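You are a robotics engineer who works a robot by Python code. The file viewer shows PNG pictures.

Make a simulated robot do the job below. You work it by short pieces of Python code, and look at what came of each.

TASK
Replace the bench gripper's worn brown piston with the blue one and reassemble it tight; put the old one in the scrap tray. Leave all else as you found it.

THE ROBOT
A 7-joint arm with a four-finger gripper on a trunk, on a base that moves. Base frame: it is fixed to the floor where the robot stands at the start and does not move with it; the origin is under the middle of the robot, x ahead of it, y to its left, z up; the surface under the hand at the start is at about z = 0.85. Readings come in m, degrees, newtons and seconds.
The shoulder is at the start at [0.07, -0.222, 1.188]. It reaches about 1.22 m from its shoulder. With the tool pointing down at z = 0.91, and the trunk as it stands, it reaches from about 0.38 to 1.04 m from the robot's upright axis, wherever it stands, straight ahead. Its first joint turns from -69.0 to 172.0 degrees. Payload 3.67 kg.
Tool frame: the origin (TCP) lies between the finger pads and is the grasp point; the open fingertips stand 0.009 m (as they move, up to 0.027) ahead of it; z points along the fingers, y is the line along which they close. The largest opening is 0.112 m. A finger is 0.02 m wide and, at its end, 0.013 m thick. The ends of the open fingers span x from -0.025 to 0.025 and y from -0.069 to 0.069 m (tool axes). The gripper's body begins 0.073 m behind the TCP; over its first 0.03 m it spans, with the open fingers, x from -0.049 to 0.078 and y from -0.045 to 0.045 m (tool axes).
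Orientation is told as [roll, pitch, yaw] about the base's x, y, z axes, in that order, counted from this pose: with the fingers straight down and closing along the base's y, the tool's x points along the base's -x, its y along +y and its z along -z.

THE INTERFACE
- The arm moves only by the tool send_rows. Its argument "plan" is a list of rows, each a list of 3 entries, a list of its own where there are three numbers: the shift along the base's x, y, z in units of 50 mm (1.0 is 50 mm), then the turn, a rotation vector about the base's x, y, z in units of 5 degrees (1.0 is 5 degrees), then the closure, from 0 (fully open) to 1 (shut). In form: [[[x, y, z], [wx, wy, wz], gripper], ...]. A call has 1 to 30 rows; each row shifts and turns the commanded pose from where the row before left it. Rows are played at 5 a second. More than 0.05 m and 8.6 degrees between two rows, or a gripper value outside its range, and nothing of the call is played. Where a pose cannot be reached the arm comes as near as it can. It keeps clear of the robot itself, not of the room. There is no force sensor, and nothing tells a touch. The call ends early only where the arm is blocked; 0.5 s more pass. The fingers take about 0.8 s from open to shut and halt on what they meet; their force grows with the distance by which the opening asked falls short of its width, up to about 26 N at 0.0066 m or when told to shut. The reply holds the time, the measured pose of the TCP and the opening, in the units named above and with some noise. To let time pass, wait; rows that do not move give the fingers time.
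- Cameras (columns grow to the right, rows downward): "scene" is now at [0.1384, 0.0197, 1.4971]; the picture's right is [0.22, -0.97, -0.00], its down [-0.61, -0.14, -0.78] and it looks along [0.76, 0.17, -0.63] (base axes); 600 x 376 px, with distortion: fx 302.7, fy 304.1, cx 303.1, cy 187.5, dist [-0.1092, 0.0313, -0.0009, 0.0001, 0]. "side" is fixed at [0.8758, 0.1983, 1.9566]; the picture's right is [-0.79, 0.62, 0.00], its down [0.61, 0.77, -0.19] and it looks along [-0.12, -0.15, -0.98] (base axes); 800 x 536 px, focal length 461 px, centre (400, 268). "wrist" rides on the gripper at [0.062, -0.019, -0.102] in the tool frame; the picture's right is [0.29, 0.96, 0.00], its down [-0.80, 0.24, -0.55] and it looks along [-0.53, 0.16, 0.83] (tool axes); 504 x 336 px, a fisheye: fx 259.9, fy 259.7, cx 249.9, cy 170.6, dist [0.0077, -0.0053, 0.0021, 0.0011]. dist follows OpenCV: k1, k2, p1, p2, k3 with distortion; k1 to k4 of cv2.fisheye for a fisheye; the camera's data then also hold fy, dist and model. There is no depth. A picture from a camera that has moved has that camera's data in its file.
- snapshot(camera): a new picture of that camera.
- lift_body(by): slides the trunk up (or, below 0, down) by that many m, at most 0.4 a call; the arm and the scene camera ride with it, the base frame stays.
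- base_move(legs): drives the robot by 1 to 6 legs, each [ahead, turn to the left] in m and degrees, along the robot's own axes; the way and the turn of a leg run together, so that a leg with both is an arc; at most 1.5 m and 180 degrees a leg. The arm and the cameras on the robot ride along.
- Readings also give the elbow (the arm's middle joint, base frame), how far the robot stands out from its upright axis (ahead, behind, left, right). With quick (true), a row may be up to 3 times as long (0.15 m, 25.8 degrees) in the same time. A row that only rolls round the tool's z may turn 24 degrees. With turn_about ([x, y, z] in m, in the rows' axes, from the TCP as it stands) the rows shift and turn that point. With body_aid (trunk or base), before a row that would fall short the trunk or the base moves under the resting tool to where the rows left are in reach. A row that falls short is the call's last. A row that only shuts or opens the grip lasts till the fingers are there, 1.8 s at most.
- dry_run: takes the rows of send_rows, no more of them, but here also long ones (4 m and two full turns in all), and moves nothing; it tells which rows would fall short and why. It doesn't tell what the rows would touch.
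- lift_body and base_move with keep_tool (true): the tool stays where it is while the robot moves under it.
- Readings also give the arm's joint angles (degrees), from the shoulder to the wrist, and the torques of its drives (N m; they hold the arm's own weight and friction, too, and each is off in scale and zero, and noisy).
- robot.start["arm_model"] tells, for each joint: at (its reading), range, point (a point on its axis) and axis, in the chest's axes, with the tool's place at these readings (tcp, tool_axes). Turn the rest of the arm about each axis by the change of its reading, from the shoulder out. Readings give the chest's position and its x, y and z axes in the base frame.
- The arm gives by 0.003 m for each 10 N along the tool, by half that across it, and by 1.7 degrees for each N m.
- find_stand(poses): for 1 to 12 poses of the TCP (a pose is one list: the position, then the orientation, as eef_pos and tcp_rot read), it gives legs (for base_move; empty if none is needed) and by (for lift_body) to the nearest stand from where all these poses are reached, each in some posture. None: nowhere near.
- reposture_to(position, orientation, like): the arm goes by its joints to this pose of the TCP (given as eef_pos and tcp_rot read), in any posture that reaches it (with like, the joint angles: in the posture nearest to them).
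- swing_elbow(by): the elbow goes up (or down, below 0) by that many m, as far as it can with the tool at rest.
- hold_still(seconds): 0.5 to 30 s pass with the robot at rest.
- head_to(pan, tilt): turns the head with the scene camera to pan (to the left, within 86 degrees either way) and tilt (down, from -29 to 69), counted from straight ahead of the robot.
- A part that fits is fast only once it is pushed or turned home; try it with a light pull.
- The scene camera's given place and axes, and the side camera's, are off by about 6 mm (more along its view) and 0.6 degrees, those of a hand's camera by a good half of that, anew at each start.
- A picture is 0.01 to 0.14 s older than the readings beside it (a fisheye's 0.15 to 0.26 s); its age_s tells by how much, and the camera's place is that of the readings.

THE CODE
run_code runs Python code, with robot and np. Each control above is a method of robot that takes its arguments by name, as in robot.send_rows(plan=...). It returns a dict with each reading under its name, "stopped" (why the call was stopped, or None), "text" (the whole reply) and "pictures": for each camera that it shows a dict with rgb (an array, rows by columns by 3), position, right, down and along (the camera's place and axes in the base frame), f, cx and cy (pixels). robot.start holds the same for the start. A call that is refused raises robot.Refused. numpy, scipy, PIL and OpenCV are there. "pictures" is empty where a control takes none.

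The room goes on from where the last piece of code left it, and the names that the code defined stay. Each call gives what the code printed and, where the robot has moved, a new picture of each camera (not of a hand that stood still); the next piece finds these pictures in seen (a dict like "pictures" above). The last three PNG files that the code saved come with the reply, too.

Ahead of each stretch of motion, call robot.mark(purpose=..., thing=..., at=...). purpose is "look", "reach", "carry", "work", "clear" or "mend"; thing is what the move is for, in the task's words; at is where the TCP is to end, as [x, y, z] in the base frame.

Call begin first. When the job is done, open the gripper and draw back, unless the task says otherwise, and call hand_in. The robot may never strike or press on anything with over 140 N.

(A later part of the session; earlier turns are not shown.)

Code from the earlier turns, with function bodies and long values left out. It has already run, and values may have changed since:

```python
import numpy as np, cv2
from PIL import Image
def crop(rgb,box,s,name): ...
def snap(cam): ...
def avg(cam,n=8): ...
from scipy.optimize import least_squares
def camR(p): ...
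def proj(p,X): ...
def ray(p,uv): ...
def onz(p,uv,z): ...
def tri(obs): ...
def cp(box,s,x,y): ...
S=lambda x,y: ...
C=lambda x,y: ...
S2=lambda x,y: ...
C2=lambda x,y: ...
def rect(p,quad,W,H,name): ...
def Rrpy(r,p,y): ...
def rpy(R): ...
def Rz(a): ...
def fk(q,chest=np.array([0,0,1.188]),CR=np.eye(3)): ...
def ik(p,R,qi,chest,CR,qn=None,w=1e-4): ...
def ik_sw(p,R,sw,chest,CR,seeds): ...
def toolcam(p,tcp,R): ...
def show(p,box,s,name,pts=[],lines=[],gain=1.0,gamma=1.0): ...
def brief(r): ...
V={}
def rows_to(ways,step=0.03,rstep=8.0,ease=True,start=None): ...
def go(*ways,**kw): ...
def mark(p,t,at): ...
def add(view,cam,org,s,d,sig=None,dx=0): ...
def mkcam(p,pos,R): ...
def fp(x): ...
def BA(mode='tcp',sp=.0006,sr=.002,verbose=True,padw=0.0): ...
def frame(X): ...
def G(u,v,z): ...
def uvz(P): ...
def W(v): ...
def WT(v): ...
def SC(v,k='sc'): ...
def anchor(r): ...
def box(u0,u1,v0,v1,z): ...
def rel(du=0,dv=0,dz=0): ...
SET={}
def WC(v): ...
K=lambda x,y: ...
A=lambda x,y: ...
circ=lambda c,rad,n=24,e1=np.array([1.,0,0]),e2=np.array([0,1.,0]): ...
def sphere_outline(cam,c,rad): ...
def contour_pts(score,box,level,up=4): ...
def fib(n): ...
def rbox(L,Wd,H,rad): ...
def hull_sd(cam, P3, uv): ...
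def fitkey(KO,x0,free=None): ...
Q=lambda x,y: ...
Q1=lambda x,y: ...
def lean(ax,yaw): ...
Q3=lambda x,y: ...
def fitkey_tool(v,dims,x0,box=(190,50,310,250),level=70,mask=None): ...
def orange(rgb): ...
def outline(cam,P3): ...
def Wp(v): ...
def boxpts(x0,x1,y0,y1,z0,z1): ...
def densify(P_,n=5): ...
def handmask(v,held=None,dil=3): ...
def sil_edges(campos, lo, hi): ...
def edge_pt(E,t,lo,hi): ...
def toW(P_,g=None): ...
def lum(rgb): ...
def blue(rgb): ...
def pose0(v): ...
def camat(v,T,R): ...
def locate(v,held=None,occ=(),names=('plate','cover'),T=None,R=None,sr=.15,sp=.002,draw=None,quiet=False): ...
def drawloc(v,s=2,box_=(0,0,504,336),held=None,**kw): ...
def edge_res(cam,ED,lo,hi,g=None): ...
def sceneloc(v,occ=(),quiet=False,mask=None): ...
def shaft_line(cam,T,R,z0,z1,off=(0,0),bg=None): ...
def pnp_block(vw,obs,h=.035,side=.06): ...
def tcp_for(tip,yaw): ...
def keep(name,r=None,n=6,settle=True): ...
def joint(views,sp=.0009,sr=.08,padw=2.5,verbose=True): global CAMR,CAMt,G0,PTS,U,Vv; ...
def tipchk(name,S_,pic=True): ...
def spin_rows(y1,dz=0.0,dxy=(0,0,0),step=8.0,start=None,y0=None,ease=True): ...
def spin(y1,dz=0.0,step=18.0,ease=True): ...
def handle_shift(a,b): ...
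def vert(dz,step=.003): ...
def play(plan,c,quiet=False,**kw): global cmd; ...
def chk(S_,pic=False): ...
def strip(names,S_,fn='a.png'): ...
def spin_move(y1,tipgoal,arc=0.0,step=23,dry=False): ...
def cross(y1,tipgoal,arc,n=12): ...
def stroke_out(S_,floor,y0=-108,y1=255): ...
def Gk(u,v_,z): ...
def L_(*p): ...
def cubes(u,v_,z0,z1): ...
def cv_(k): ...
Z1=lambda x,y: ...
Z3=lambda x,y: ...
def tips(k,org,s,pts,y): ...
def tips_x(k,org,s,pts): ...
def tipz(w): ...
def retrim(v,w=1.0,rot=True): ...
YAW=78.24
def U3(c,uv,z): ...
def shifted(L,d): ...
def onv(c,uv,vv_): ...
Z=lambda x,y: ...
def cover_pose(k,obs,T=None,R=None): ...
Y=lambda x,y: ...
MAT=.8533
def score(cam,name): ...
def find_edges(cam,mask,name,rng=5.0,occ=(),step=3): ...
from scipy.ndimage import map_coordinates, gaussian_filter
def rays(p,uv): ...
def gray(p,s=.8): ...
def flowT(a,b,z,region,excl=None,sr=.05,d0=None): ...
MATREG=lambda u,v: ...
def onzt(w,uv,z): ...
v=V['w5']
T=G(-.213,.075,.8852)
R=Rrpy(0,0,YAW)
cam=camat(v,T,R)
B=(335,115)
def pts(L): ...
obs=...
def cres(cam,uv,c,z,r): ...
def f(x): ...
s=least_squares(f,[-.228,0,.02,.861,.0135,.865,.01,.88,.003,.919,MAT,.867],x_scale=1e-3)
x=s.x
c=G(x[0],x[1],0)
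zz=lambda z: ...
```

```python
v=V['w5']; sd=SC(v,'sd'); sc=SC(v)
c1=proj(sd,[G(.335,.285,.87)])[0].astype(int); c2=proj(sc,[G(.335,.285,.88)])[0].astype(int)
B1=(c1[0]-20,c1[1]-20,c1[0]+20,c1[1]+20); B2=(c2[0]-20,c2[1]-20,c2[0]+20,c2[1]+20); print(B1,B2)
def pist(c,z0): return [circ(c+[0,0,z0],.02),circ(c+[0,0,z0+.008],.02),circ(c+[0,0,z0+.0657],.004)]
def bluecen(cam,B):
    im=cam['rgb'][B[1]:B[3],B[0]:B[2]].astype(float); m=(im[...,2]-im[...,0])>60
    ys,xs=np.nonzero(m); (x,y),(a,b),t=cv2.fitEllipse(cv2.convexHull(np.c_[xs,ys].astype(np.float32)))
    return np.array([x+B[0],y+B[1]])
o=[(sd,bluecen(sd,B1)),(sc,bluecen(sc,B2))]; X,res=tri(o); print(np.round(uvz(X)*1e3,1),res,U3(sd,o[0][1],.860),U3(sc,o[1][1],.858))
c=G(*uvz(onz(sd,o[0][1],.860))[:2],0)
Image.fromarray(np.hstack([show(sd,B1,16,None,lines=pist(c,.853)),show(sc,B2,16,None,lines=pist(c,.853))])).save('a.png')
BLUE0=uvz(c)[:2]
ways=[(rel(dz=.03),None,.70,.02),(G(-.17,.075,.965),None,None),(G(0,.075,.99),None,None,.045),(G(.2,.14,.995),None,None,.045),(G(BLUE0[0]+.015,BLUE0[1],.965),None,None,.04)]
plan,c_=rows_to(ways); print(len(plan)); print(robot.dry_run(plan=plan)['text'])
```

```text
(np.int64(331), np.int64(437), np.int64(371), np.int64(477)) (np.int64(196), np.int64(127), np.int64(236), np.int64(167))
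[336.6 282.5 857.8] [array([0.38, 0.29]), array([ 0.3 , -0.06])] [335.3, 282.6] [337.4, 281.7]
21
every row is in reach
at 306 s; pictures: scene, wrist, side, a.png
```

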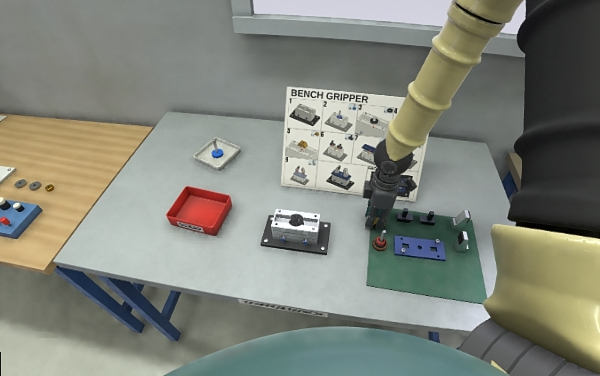

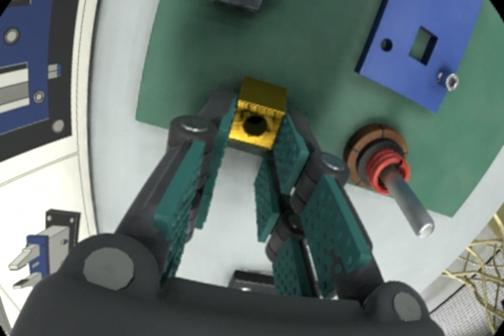

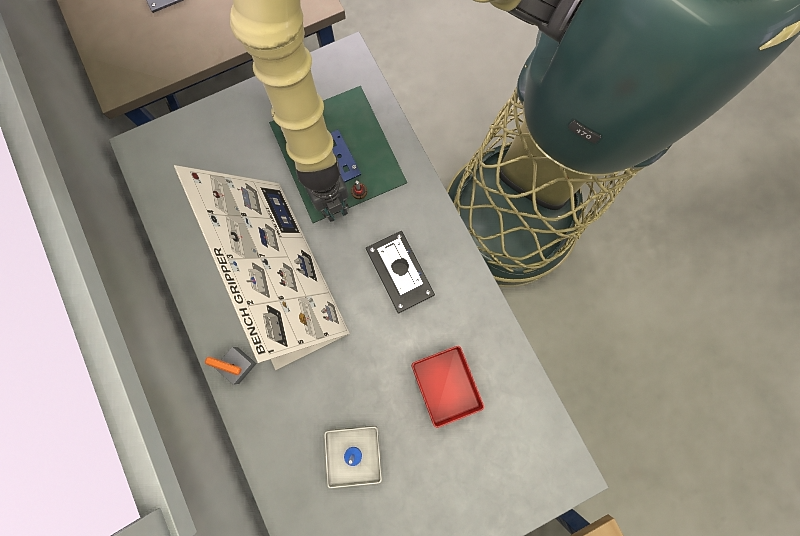

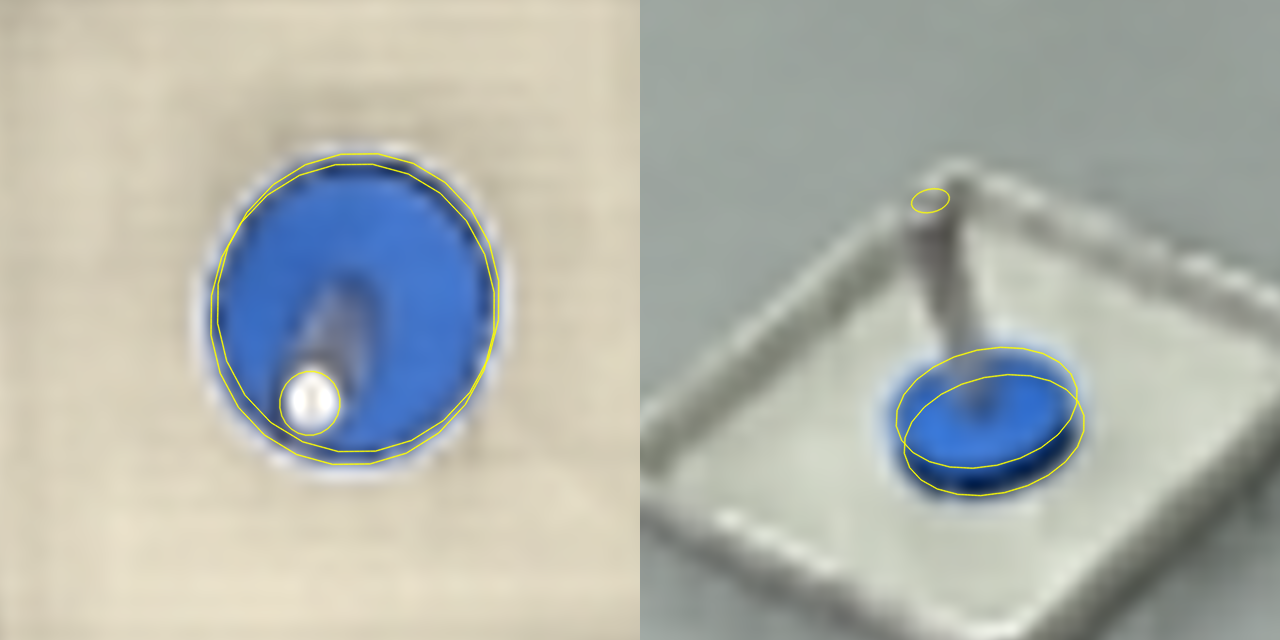

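```python
SET['wedge']=dict(p=G(-.213,.075,.8845))
mark('clear','brass wedge',G(-.213,.075,.915))
r=go((G(-.213,.075,.8845),None,.70),ease=False)
v=keep('w6')
mark('reach','blue piston',G(.351,.2825,.9283))
r=go((rel(dz=.03),None,None,.02),(G(-.17,.075,.965),None,None),(G(0,.075,.99),None,None,.045),(G(.2,.14,.995),None,None,.045),(G(.351,.2825,.962),None,.74,.04))
v=keep('b0')
show(V['w6']['w'],(180,40,330,170),6,'a.png',gamma=.8)
show(v['w'],(180,30,330,170),7,'b.png',gamma=.9)
```

```text
t 306.4 rows 1 cmd [ 0.7713 -0.191   0.8845] [ 0.   0.  78.2] err mm [0.6 1.2 0.3] deg [-0.1 -0.1 -0.1] open 0.0336 q [135  25  -8 126 -69 -12 -16] tq [34.45, -9.58, 1.46, 2.26, -0.43, -0.49, 0.01] chest z 1.2687
t 311.8 rows 21 cmd [1.0894 0.3189 0.962 ] [ 0.   0.  78.2] err mm [0.2 0.2 0.1] deg [ 0.1  0.1 -0. ] open 0.0296 q [104  -1  34  46 -37 -65 -33] tq [59.2, 6.5, 9.04, -8.48, -0.44, -0.57, -0.14] chest z 1.2685
at 312 s; pictures: scene, wrist, side, a.png, b.png
```

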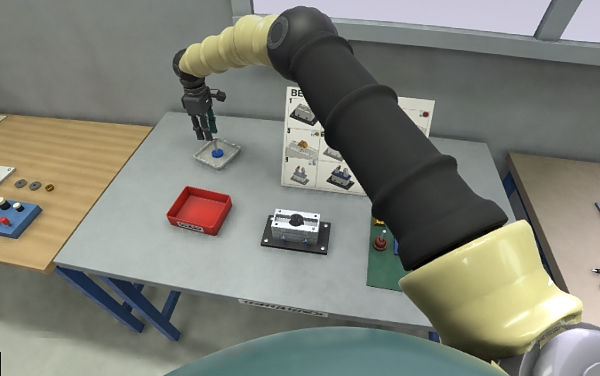

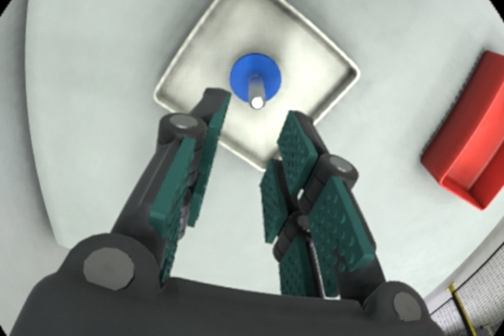

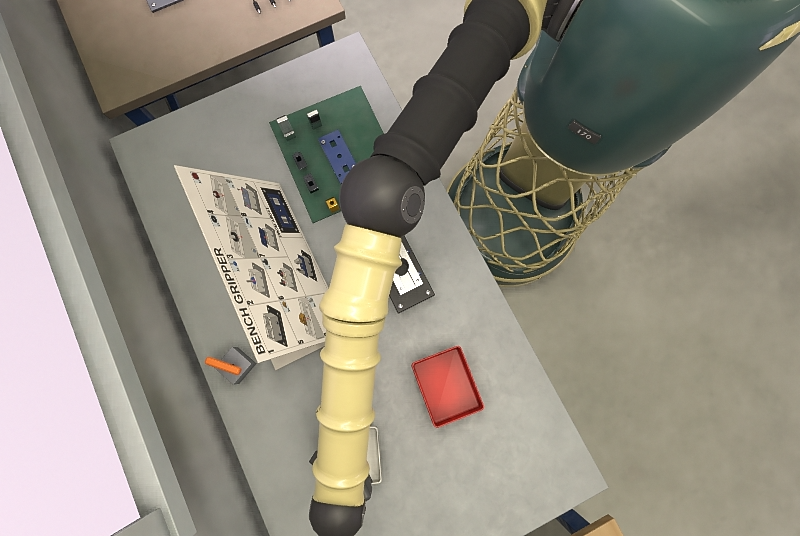

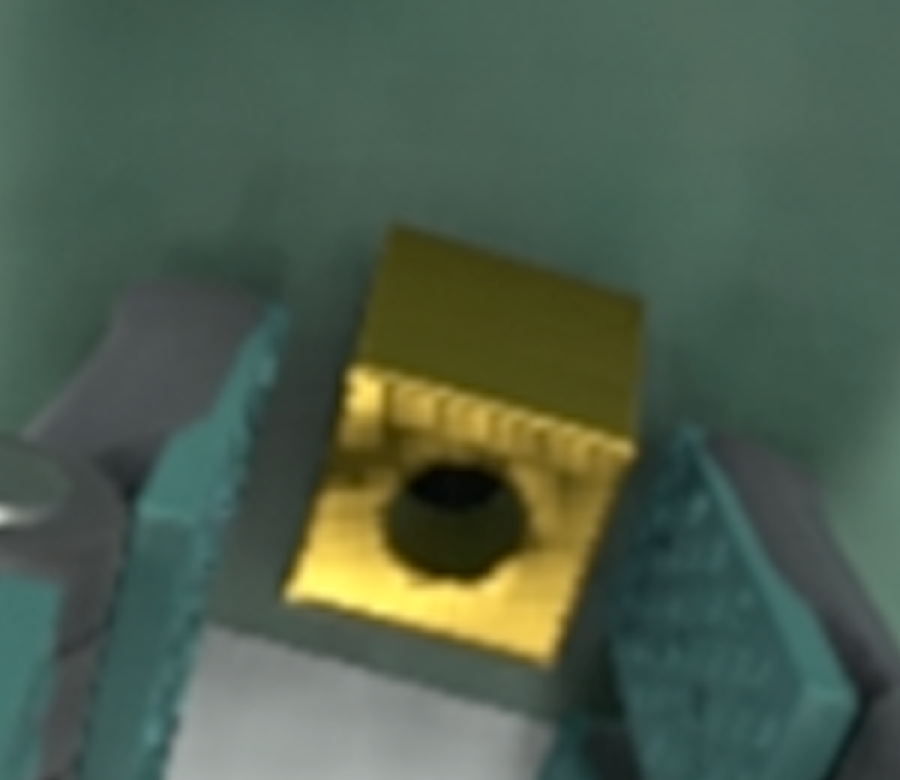

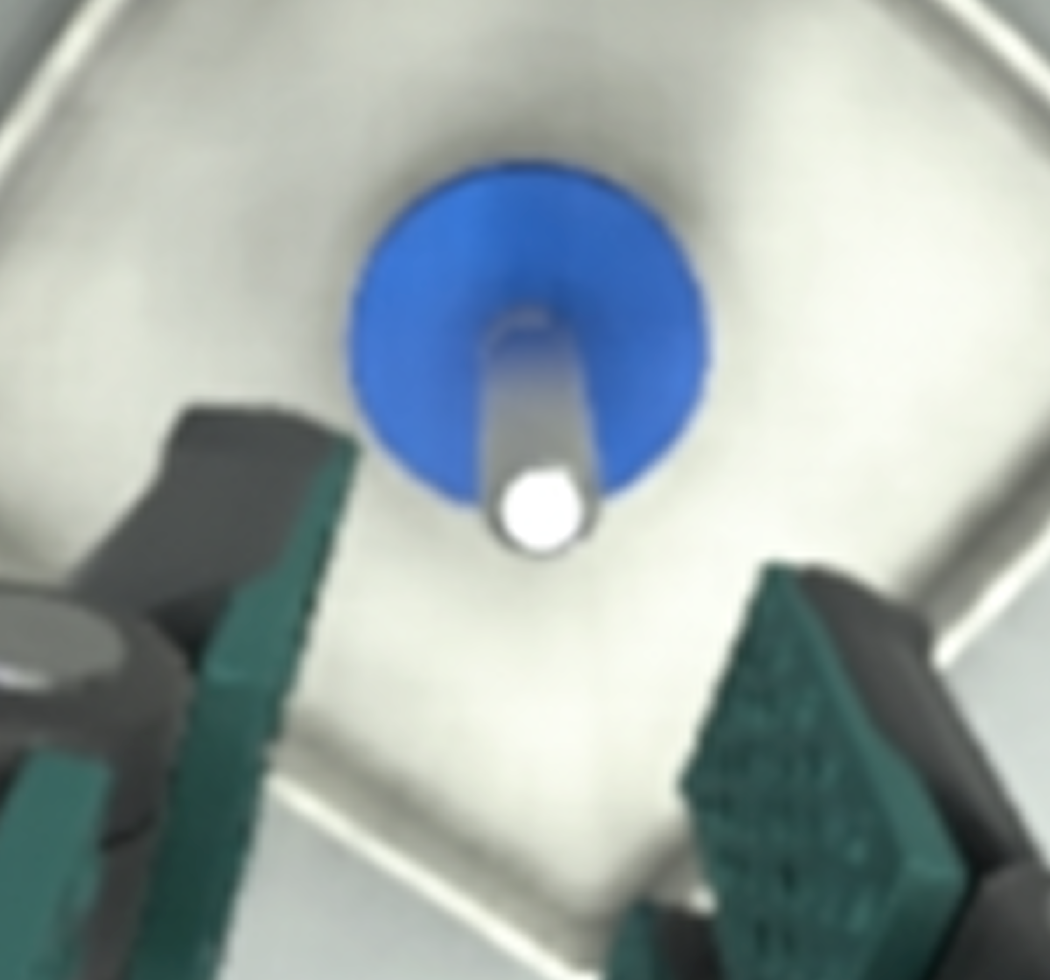

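```python
def edge_along(img,p,n,rng,chan):
    t=np.arange(-rng-1.5,rng+1.51,.25); q=p+t[:,None]*n
    s=map_coordinates(chan,[q[:,1],q[:,0]],order=3,mode='nearest',prefilter=False)
    g=np.gradient(s,t); return t,g
def sil_fit(w,chan,x0,circles,mask=None,free=(0,1,2),rngs=(4,2,1.5),thr=4,sign=-1,extra=None,angs=None):
    """outer outline of coaxial circles [(dz,r)] (tool frame, axis along z) ; chan is high inside"""
    x=np.array(x0,float); ch=gaussian_filter(chan.astype(float),.5)
    A=np.radians(np.arange(0,360,5) if angs is None else angs)
    def dist(x,uv):
        d=rays(w,uv); out=[]
        for dz,r in circles:
            P=w['position']+d*((x[2]+dz-w['position'][2])/d[:,2])[:,None]; out.append(np.linalg.norm(P[:,:2]-x[:2],axis=1)-r)
        return np.min(out,0)*1e3
    for rng in rngs:
        E=[]
        for a in A:
            e=np.array([np.cos(a),np.sin(a),0]); c=[proj(w,[x+[0,0,dz]+e*r,x+[0,0,dz]+e*(r+.001)]) for dz,r in circles]
            k=int(np.argmax([dist(x,cc[:1])[0] for cc in c])); p=c[k][0]; n=c[k][1]-p; n/=np.linalg.norm(n)
            if mask is not None and any(mask[int(round(q[1])),int(round(q[0]))] for q in(p-n*2,p,p+n*2)): continue
            t,g=edge_along(None,p,n,rng,ch); g=g*sign if sign else np.abs(g); i=np.argmax(np.where(np.abs(t)<=rng,g,-1e9))
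            if g[i]<thr or abs(t[i])>=rng: continue
            dd=.5*(g[i-1]-g[i+1])/(g[i-1]-2*g[i]+g[i+1]); E.append(p+n*(t[i]+dd*.25))
        E=np.array(E); fr=list(free)
        def f(y):
            z=x.copy(); z[fr]=y; return np.r_[dist(z,E)/.15,extra(z) if extra else []]
        s=least_squares(f,x[fr],x_scale=1e-3,loss='cauchy'); x[fr]=s.x
    return x,E,float(np.median(np.abs(dist(x,E))))
def dots(im,E,B,s,col=(255,0,255)):
    for a in E: cv2.circle(im,tuple(int(b) for b in (a-B[:2]+.5)*s),2,col,-1)
    return im
blueness=lambda p:p['rgb'][...,2].astype(float)-p['rgb'][...,0]
v=V['b0']; w=WT(v); B=(180,30,330,170)
tip=cp(B,7,540,511)
ex=lambda x:(proj(w,[x+[0,0,-.0657]])[0]-tip)/.1
for e in(None,ex):
    x,E,med=sil_fit(w,-w['rgb'][...,0].astype(float),[.015,0,.109],[(0,.02),(-.008,.02)],angs=np.arange(-140,141,5),extra=e)
    print(np.round(x*1e3,2),len(E),med,proj(w,[x+[0,0,-.0657]])[0]-tip)
im=show(w,(215,40,300,120),12,None,lines=[circ(x,.02,48),circ(x-[0,0,.008],.02,48),circ(x-[0,0,.0657],.0035),circ(x-[0,0,.0642],.005),circ(x-[0,0,.008],.005)])
Image.fromarray(dots(im,E,(215,40),12)).save('a.png')
```

```text
[ 18.11   0.35 110.94] 57 0.056262207549638565 [ 0.1    -1.1096]
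[ 18.1    0.34 110.92] 57 0.05049391170424897 [ 0.0834 -1.0953]
at 312 s; pictures: a.png
```

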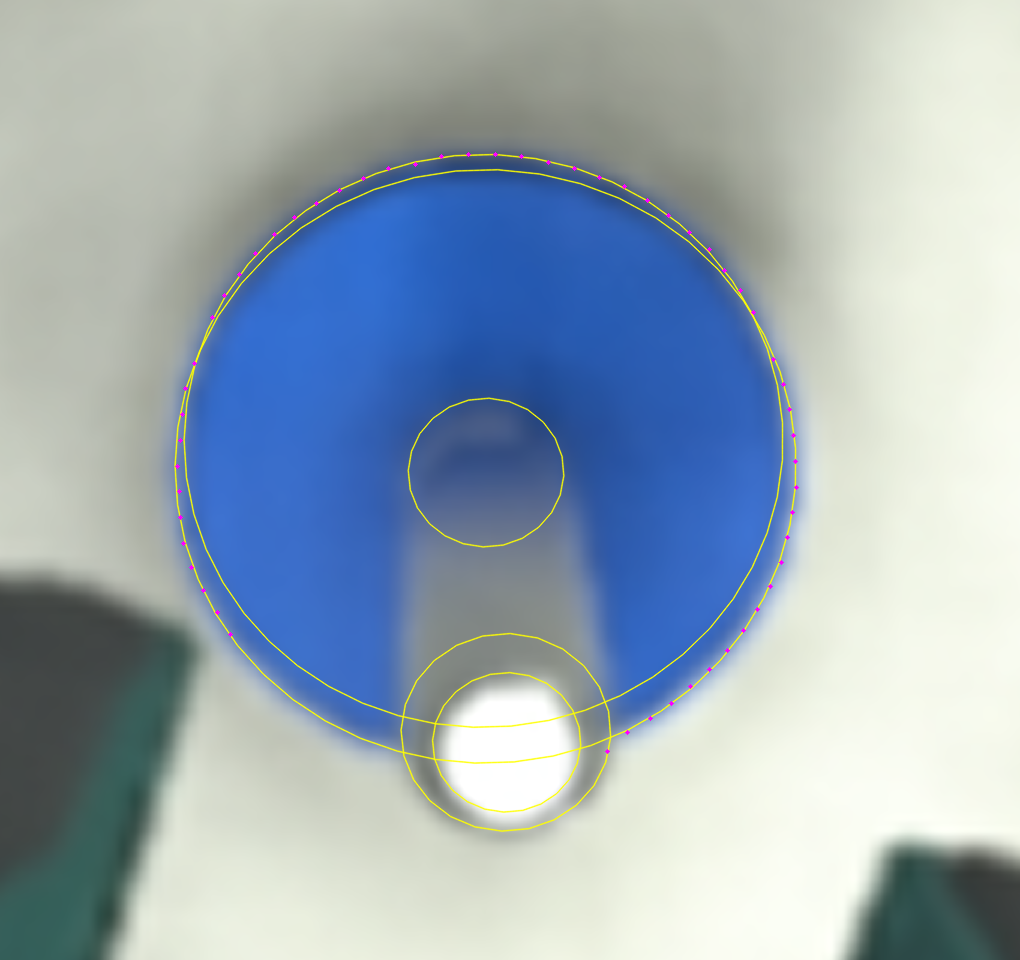

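```python
r=go((rel(-.0033,-.0002,-.016),None,.76,.016),(rel(-.0033,-.0002,-.034),None,.80,.009),(None,None,1.0),ease=False)
v=keep('b1'); w=WT(v); print(v['r']['opening'])
x,E,med=sil_fit(w,-w['rgb'][...,0].astype(float),[.015,0,.075],[(0,.0198),(-.008,.0198)],angs=np.arange(-90,91,5),mask=handmask(v,None))
print(np.round(x*1e3,2),len(E),med)
im=show(w,(210,50,300,150),9,None,lines=[circ(x,.0198,48),circ(x-[0,0,.008],.0198,48),circ(x-[0,0,.0657],.0035)])
Image.fromarray(np.hstack([dots(im,E,(210,50),9),show(V['p6']['w'],(210,50,300,150),9,None)])).save('a.png')
```

```text
t 313.9 rows 5 cmd [1.0886 0.3157 0.928 ] [ 0.   0.  78.2] err mm [ 1.6 -0.1  0.3] deg [-0.5  0.1 -0. ] open 0.01 q [101  -2  33  45 -37 -64 -33] tq [59.06, 3.58, 8.6, -6.59, -0.53, -0.52, -0.13] chest z 1.2682
0.01
[15.2  -0.02 73.6 ] 32 0.03548116764987008
at 314 s; pictures: scene, wrist, side, a.png
```

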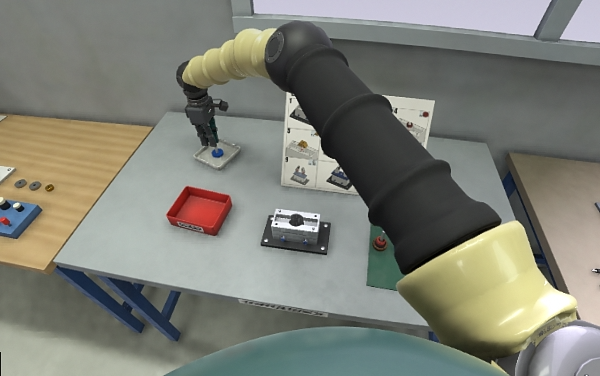

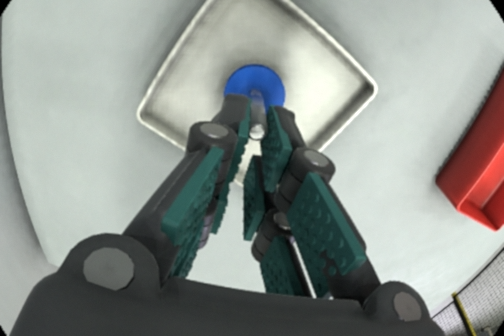

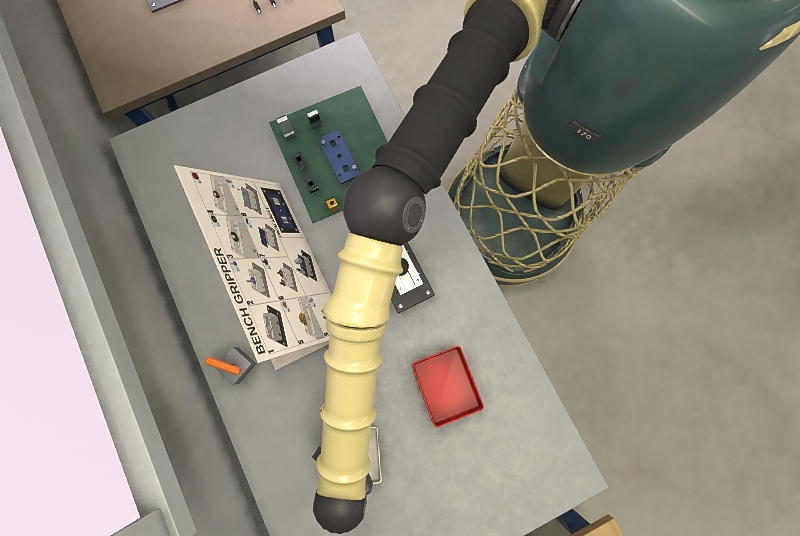

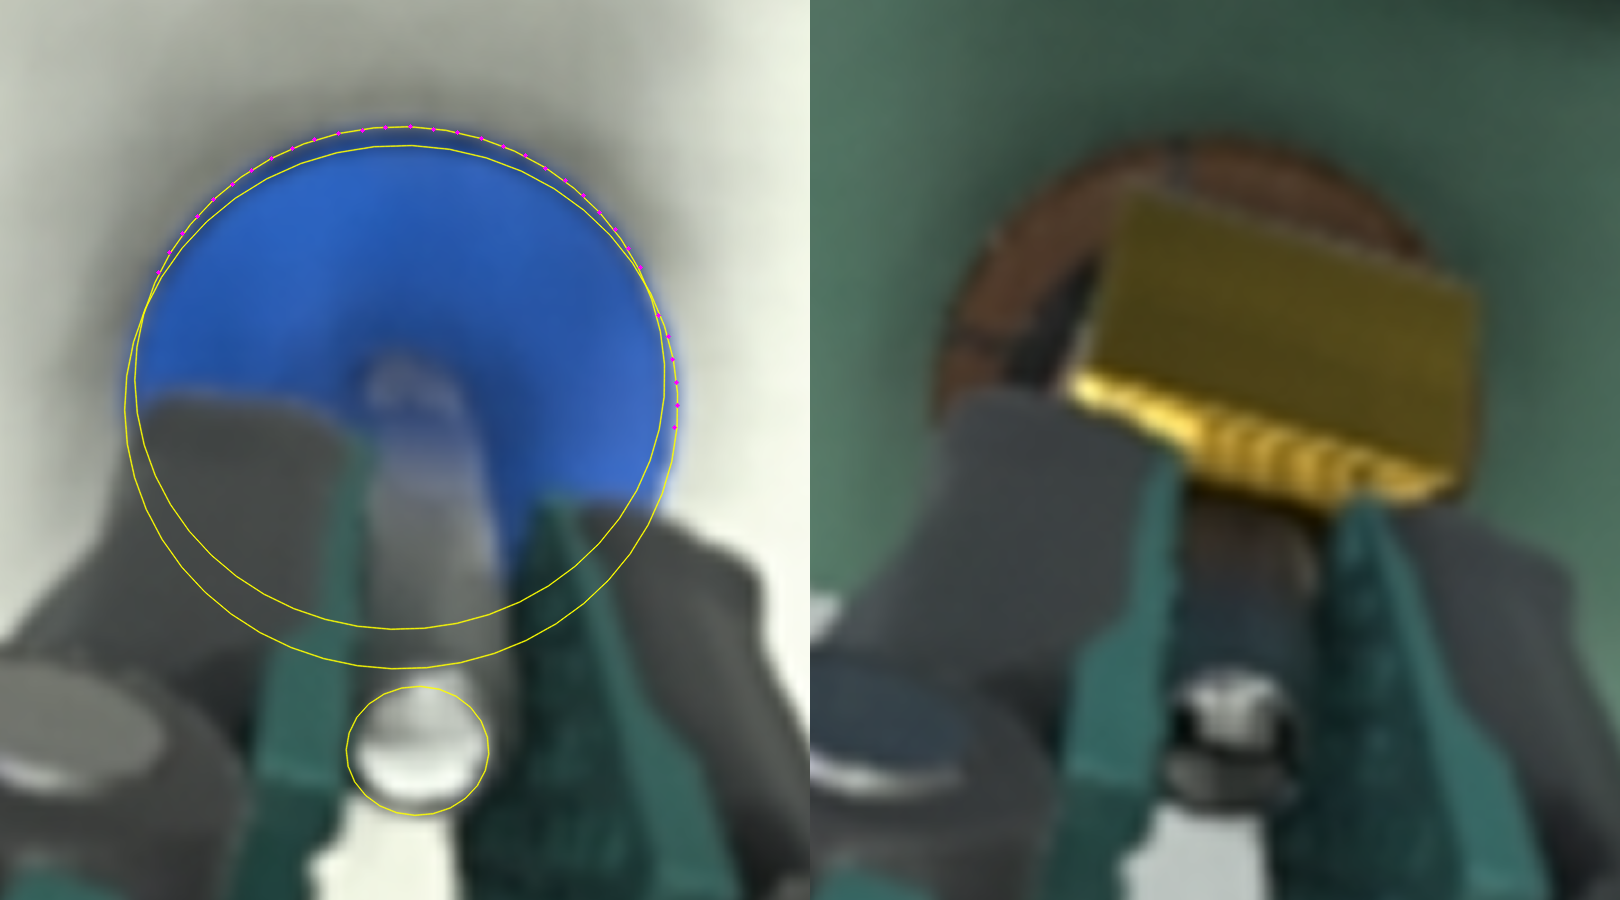

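```python
mark('carry','blue piston',G(-.135,0,.925))
r=go((rel(dz=.045),None,None,.02),(G(.30,.235,1.01),None,None,.035),(G(.2,.14,1.02),None,None,.045),(G(0,.075,1.02),None,None,.045),(G(-.115,.02,1.0),None,None,.035),(G(-.135,0,.96),None,None,.025),(G(-.135,0,.9285),None,None,.012))
v=keep('b2'); print(v['r']['joint torques'])
r=vert(-.0042,.0021); v=keep('b3'); print(v['r']['joint torques'])
x=flowT(V['b2'],v,.853,lambda u,v:(u<-.18)&(u>-.52)&(v>-.14)&(v<.145)&(np.hypot(u+.228,v)>.03),excl=(215,0,300,160))
w=WT(v); x,E,med=sil_fit(w,-w['rgb'][...,0].astype(float),[.015,0,.075],[(0,.0198),(-.008,.0198)],angs=np.arange(-90,91,5),mask=handmask(v,None))
print(np.round(x*1e3,2),len(E),med)
```

```text
t 320.0 rows 26 cmd [ 0.7138 -0.0993  0.9285] [ 0.   0.  78.2] err mm [0.1 0.1 0.3] deg [-0.1  0.3 -0. ] open 0.01 q [138  13  -3 134 -67  -8  -4] tq [34.42, -1.96, 2.29, 2.44, -0.42, -0.43, -0.24] chest z 1.2684
[34.36, -2.38, 4.09, 1.12, -0.38, -0.56, -0.32]
t 321.1 rows 2 cmd [ 0.7138 -0.0993  0.9243] [ 0.   0.  78.2] err mm [0.8 2.2 1.1] deg [-0.2  0.4 -0. ] open 0.01 q [138  12  -3 134 -67  -7  -4] tq [35.88, -1.25, 1.47, 2.31, -0.38, -0.59, -0.09] chest z 1.2684
[34.22, -2.36, 2.19, 1.85, -0.28, -0.56, 0.01]
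moved uvz mm [ 0.27  0.08 -5.07] asked [ 0.   0.  -4.2] rot [-0.06 -0.    0.04] n 1952 res 0.22
[15.38 -0.05 73.69] 32 0.05622818352716934
at 322 s; pictures: scene, wrist, side
```

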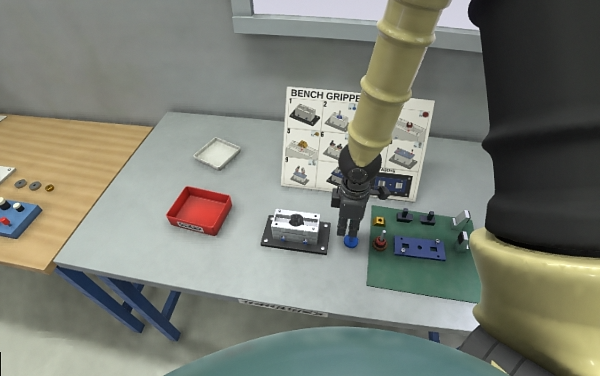

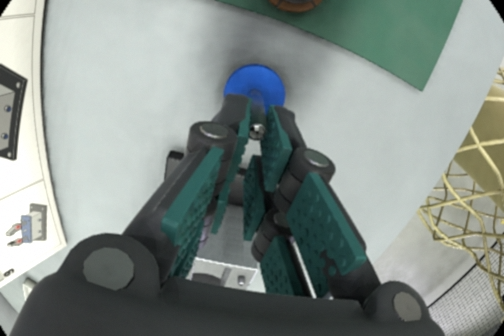

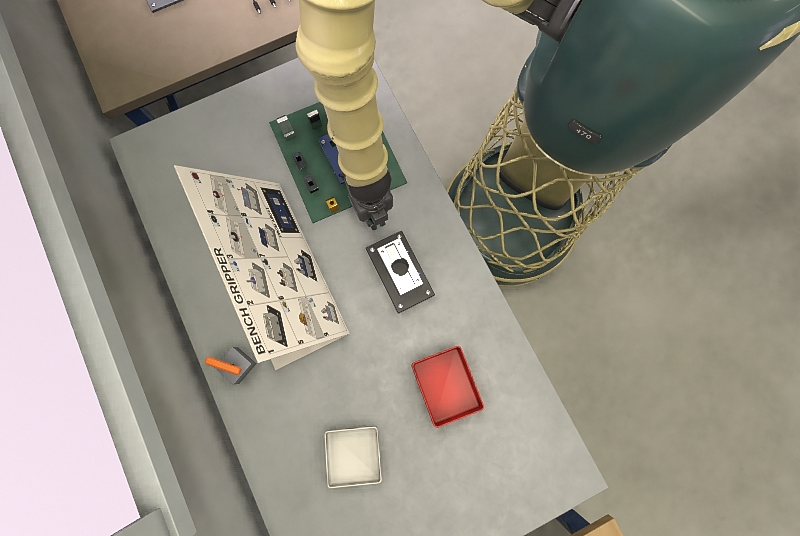

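```python
r=vert(-.0015,.002); v=keep('b4'); print(v['r']['joint torques'])
x=flowT(V['b3'],v,.853,lambda u,v:(u<-.18)&(u>-.52)&(v>-.14)&(v<.145)&(np.hypot(u+.228,v)>.03),excl=(215,0,300,160))
x=flowT(V['b3'],v,.853,lambda u,v:(u<.0)&(u>-.52)&(v>-.3)&(v<.19)&(np.hypot(u+.228,v)>.03),excl=(215,0,300,160))
x=flowT(V['b2'],V['b3'],.853,lambda u,v:(u<.0)&(u>-.52)&(v>-.3)&(v<.19)&(np.hypot(u+.228,v)>.03),excl=(215,0,300,160))
for k in('b2','b3','b4'): print(k,np.round(uvz(pose0(V[k])[0])*1e3,1))
```

```text
t 322.0 rows 1 cmd [ 0.7138 -0.0993  0.9228] [ 0.   0.  78.2] err mm [1.  1.9 2.3] deg [-0.3  0.3 -0. ] open 0.01 q [138  12  -3 134 -67  -7  -4] tq [32.85, -1.62, 0.92, 1.47, -0.38, -0.67, 0.06] chest z 1.2685
[33.17, -3.72, 1.83, 3.08, -0.49, -0.61, 0.13]
moved uvz mm [-0.15 -0.04  0.08] asked [ 0.   0.  -1.5] rot [ 0.02 -0.21 -0.01] n 2046 res 0.19
moved uvz mm [-0.01  0.31 -0.42] asked [ 0.   0.  -1.5] rot [-0.06  0.02  0.04] n 9645 res 0.27
moved uvz mm [ 0.24  2.22 -4.2 ] asked [ 0.   0.  -4.2] rot [0.2  0.59 0.09] n 9977 res 0.5
b2 [-134.4   -0.3  929.2]
b3 [-133.6   -0.   925.6]
b4 [-133.8    0.2  925.1]
at 323 s; pictures: scene, wrist, side
```

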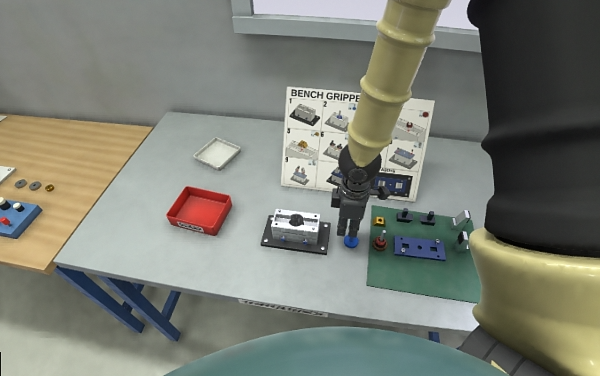

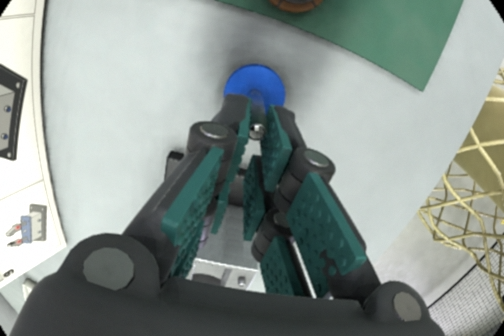

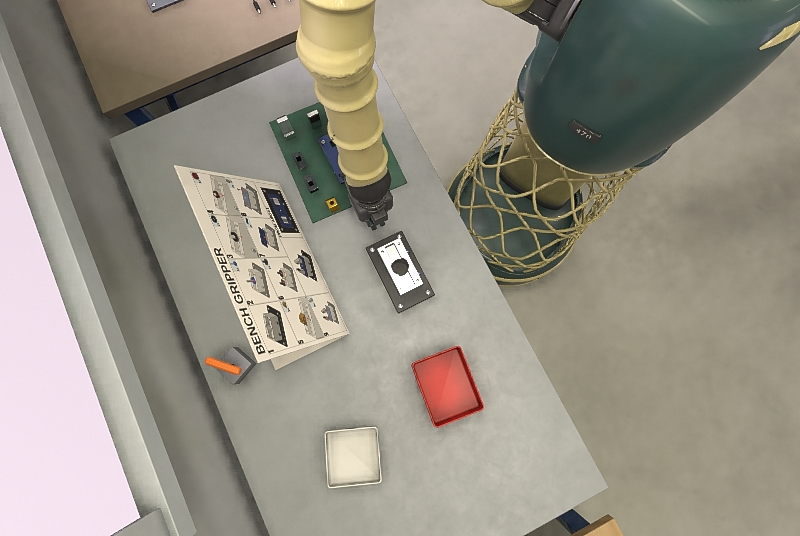

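```python
SET['blue']=dict(p=G(-.135,0,.9243))
mark('clear','blue piston',G(-.135,0,.9245))
r=go((G(-.135,0,.9245),None,None),(None,None,.66),ease=False)
v=keep('b5'); w=WT(v)
mark('reach','black washer with the red spring',G(-.213,0,.8886))
r=go((G(-.195,0,.92),None,None,.025),(G(-.213,0,.903),None,None,.012))
v=keep('s0')
x,E,med=sil_fit(w,-w['rgb'][...,0].astype(float),[.015,0,.075],[(0,.0198),(-.008,.0198)],angs=np.arange(-140,141,5),mask=handmask(V['b5'],None))
print('blue',np.round(x*1e3,2),len(E),med)
w=WT(v); red=w['rgb'][...,0].astype(float)-w['rgb'][...,1]
x,E,med=sil_fit(w,red,[.015,0,.0498],[(0,.0198),(-.008,.0198)],angs=np.arange(-120,121,5),mask=handmask(v,None),thr=2)
print('old',np.round(x*1e3,2),len(E),med)
Z=lambda d:x-[0,0,d]
im=show(w,(205,50,305,170),8,None,gamma=.7,lines=[circ(x,.0198,48),circ(Z(.008),.0198,48),circ(Z(.012),.0145,48),circ(Z(.0657),.0035)])
Image.fromarray(np.hstack([dots(im,E,(205,50),8),show(w,(205,50,305,170),8,None,gamma=.7)])).save('a.png')
```

```text
t 323.2 rows 2 cmd [ 0.7138 -0.0993  0.9245] [ 0.   0.  78.2] err mm [1.1 1.7 1.3] deg [-0.3  0.2 -0. ] open 0.0379 q [138  12  -3 134 -67  -7  -4] tq [35.12, -1.75, 2.09, 1.37, -0.51, -0.51, 0.08] chest z 1.2684
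t 326.0 rows 8 cmd [ 0.6979 -0.1757  0.903 ] [ 0.   0.  78.2] err mm [ 0.5  1.2 -0.1] deg [-0.2  0.1 -0. ] open 0.0379 q [134   8 -16 136 -74   6  -4] tq [33.95, -2.01, -1.18, 3.31, -0.27, -0.57, -0.08] chest z 1.2686
blue [15.75 -0.17 73.32] 45 0.07450936603264555
old [14.51  0.96 49.98] 28 0.07953070341168954
at 326 s; pictures: scene, wrist, side, a.png
```

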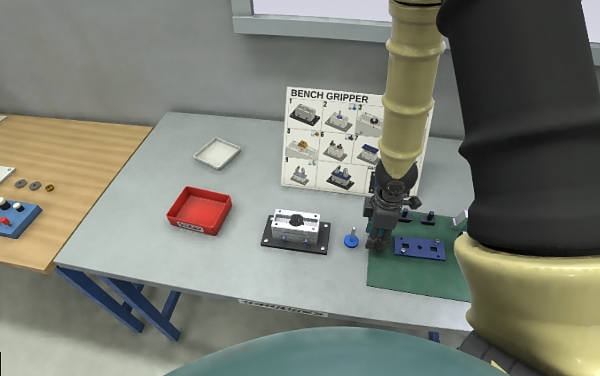

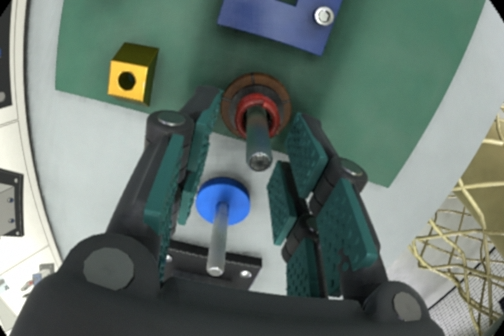

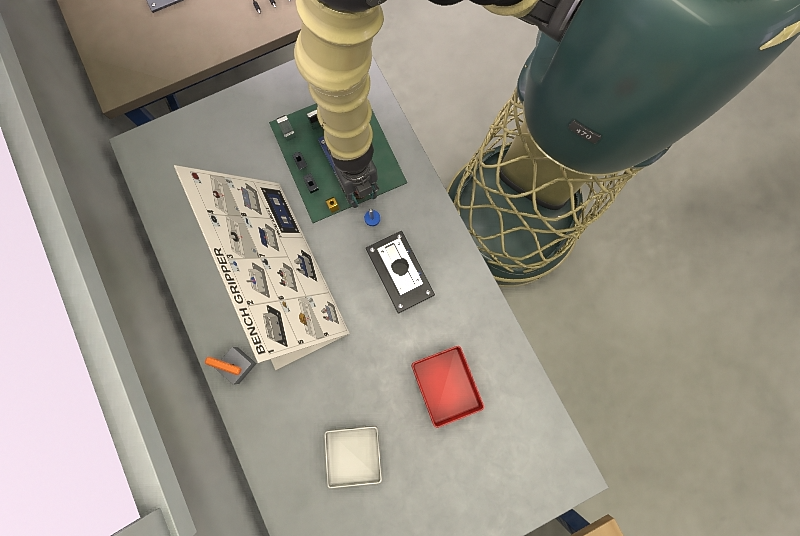

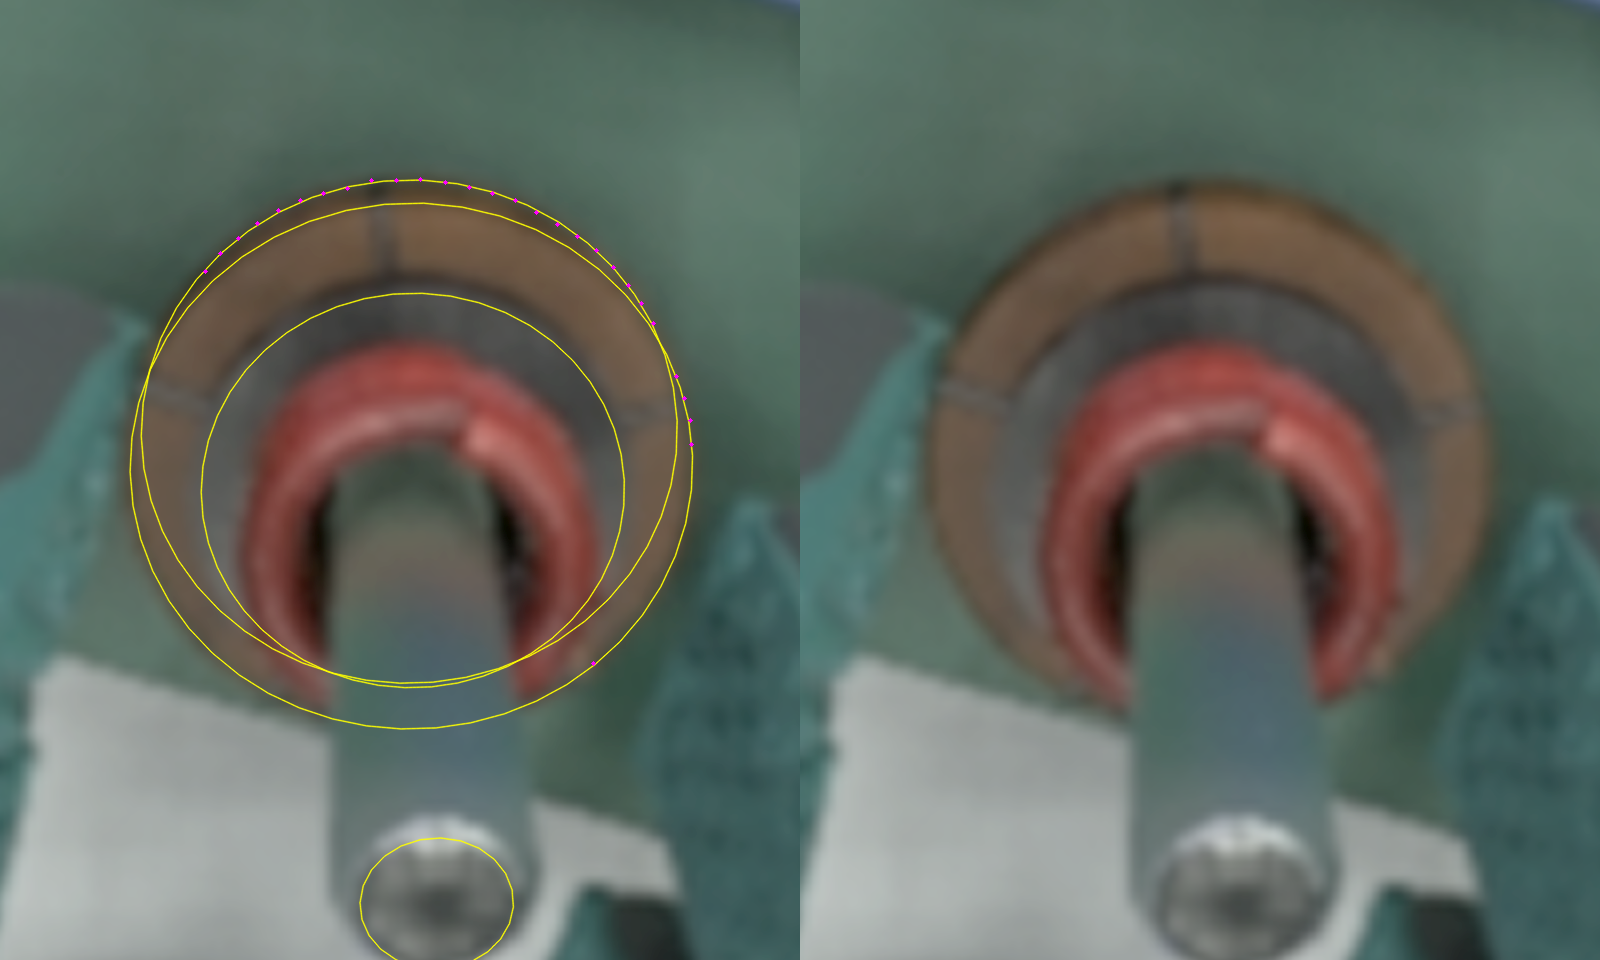

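```python
r=go((rel(.0004,-.0009,-.010),None,None,.006),(rel(.0004,-.0009,-.0147),None,.69,.003),ease=False)
v=keep('s1'); print(v['r']['joint torques'])
x=flowT(V['s0'],v,.856,lambda u,v:MATREG(u,v)&(np.hypot(u+.228,v-.075)>.045),excl=(190,60,320,180))
w=WT(v); red=w['rgb'][...,0].astype(float)-w['rgb'][...,1]
x,E,med=sil_fit(w,red,[.015,0,.0353],[(0,.0198),(-.008,.0198)],angs=np.arange(-60,61,4),thr=2)
print('old',np.round(x*1e3,2),len(E),med)
show(w,(200,50,320,200),7,'a.png',gamma=.7)
```

```text
t 327.7 rows 4 cmd [ 0.6971 -0.1751  0.8883] [ 0.   0.  78.2] err mm [3.2 3.5 4.7] deg [-0.5  0.1 -0. ] open 0.0332 q [132   4 -17 136 -71  10  -5] tq [30.76, 1.57, -2.2, 4.38, -0.47, -0.45, 0.0] chest z 1.2684
[32.31, -0.44, -2.27, 4.76, -0.37, -0.52, -0.06]
moved uvz mm [  1.6   -0.51 -11.54] asked [  0.4  -0.9 -14.7] rot [-0.29 -0.   -0.04] n 3793 res 0.37
old [15.86 -0.03 36.96] 31 0.07521057660821867
at 328 s; pictures: scene, wrist, side, a.png
```

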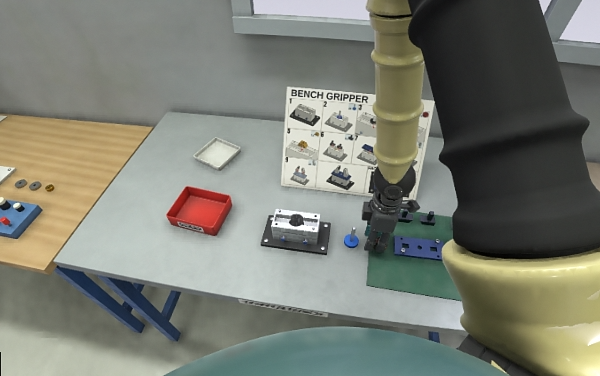

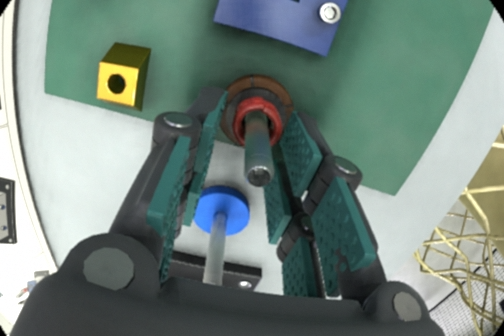

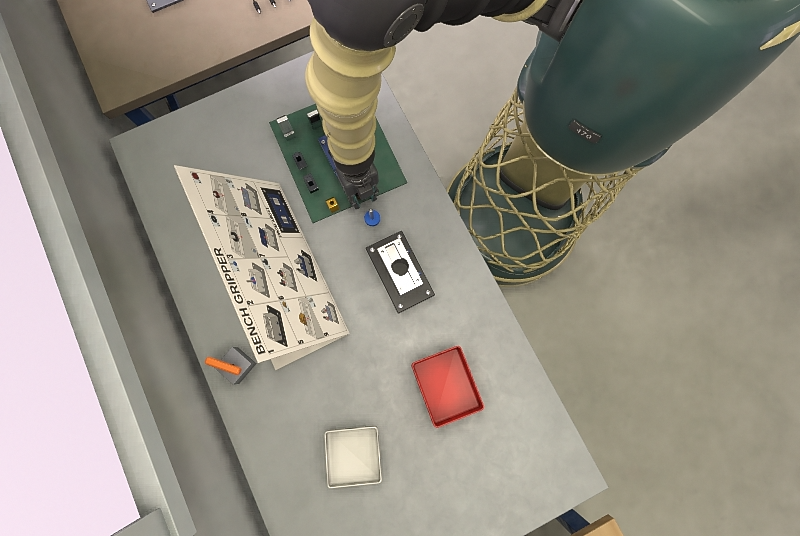

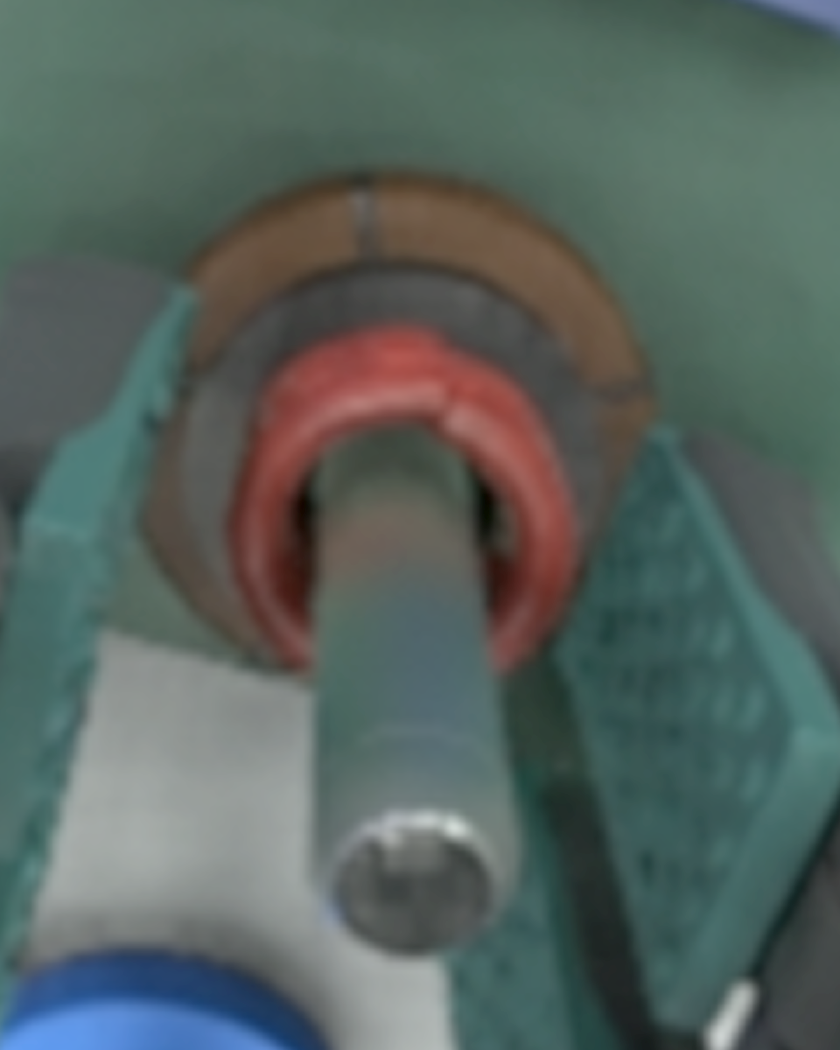

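```python
v=V['s1']; v['w']['rgb']=avg('wrist',16)['rgb']; w=WT(v); B=(210,65,305,165)
L=[]
for s in(-1,1): L.append([[.025,s*.0168,.0267],[.005,s*.0168,.0267]])
c=np.array([.0155,0,0])
a=show(w,B,9,None,gamma=.6,lines=L+[circ(c+[0,0,.0262],.0148,48),circ(c+[0,0,.030],.0198,48)])
b=show(w,B,9,None,gamma=.6)
Image.fromarray(np.hstack([a,b])).save('a.png')
sc=SC(v); sc['rgb']=avg('scene',16)['rgb']; cc=proj(sc,[G(-.228,0,.87)])[0].astype(int)
show(sc,(cc[0]-20,cc[1]-18,cc[0]+20,cc[1]+14),24,'b.png',gamma=.6)
for k in ['p6','p7','w0','w1','w2','w3','w4','w5','w6','b2','b3','b4','b5','s0','s1']:
    print(k,np.round((uvz(pose0(V[k])[0])-uvz(V[k]['cmd']['p']))*1e3,1),V[k]['r']['joint torques'][:4])
```

```text
p6 [1.4 0.1 0.8] [32.68, -3.85, 0.53, 2.79]
p7 [1.1 0.6 4.4] [28.84, -4.32, 0.39, 2.78]
w0 [ 1.3 -0.1  2.2] [32.76, -4.27, 0.62, 2.92]
w1 [ 1.2 -0.   1.1] [34.97, -3.73, -0.23, 4.98]
w2 [ 0.2 -1.1  1.7] [29.93, -8.72, 3.14, 2.13]
w3 [0.7 0.3 0.7] [34.33, -10.49, 4.95, 1.86]
w4 [ 0.5 -0.2  1.2] [36.49, -9.2, 3.58, 2.77]
w5 [ 1.  -0.6  2.2] [34.79, -9.27, 2.01, 2.4]
w6 [ 0.6 -0.4  0.9] [35.86, -9.72, 4.9, 1.64]
b2 [ 0.6 -0.3  0.7] [34.36, -2.38, 4.09, 1.12]
b3 [ 1.4 -0.   1.3] [34.22, -2.36, 2.19, 1.85]
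b4 [1.2 0.2 2.3] [33.17, -3.72, 1.83, 3.08]
b5 [1.1 0.4 1.3] [35.03, -2.68, 3.38, 2.3]
s0 [ 1.8 -0.2  1.1] [33.78, -3.07, -1.56, 2.79]
s1 [ 1.7 -0.6  3.7] [32.31, -0.44, -2.27, 4.76]
at 328 s; pictures: a.png, b.png
```

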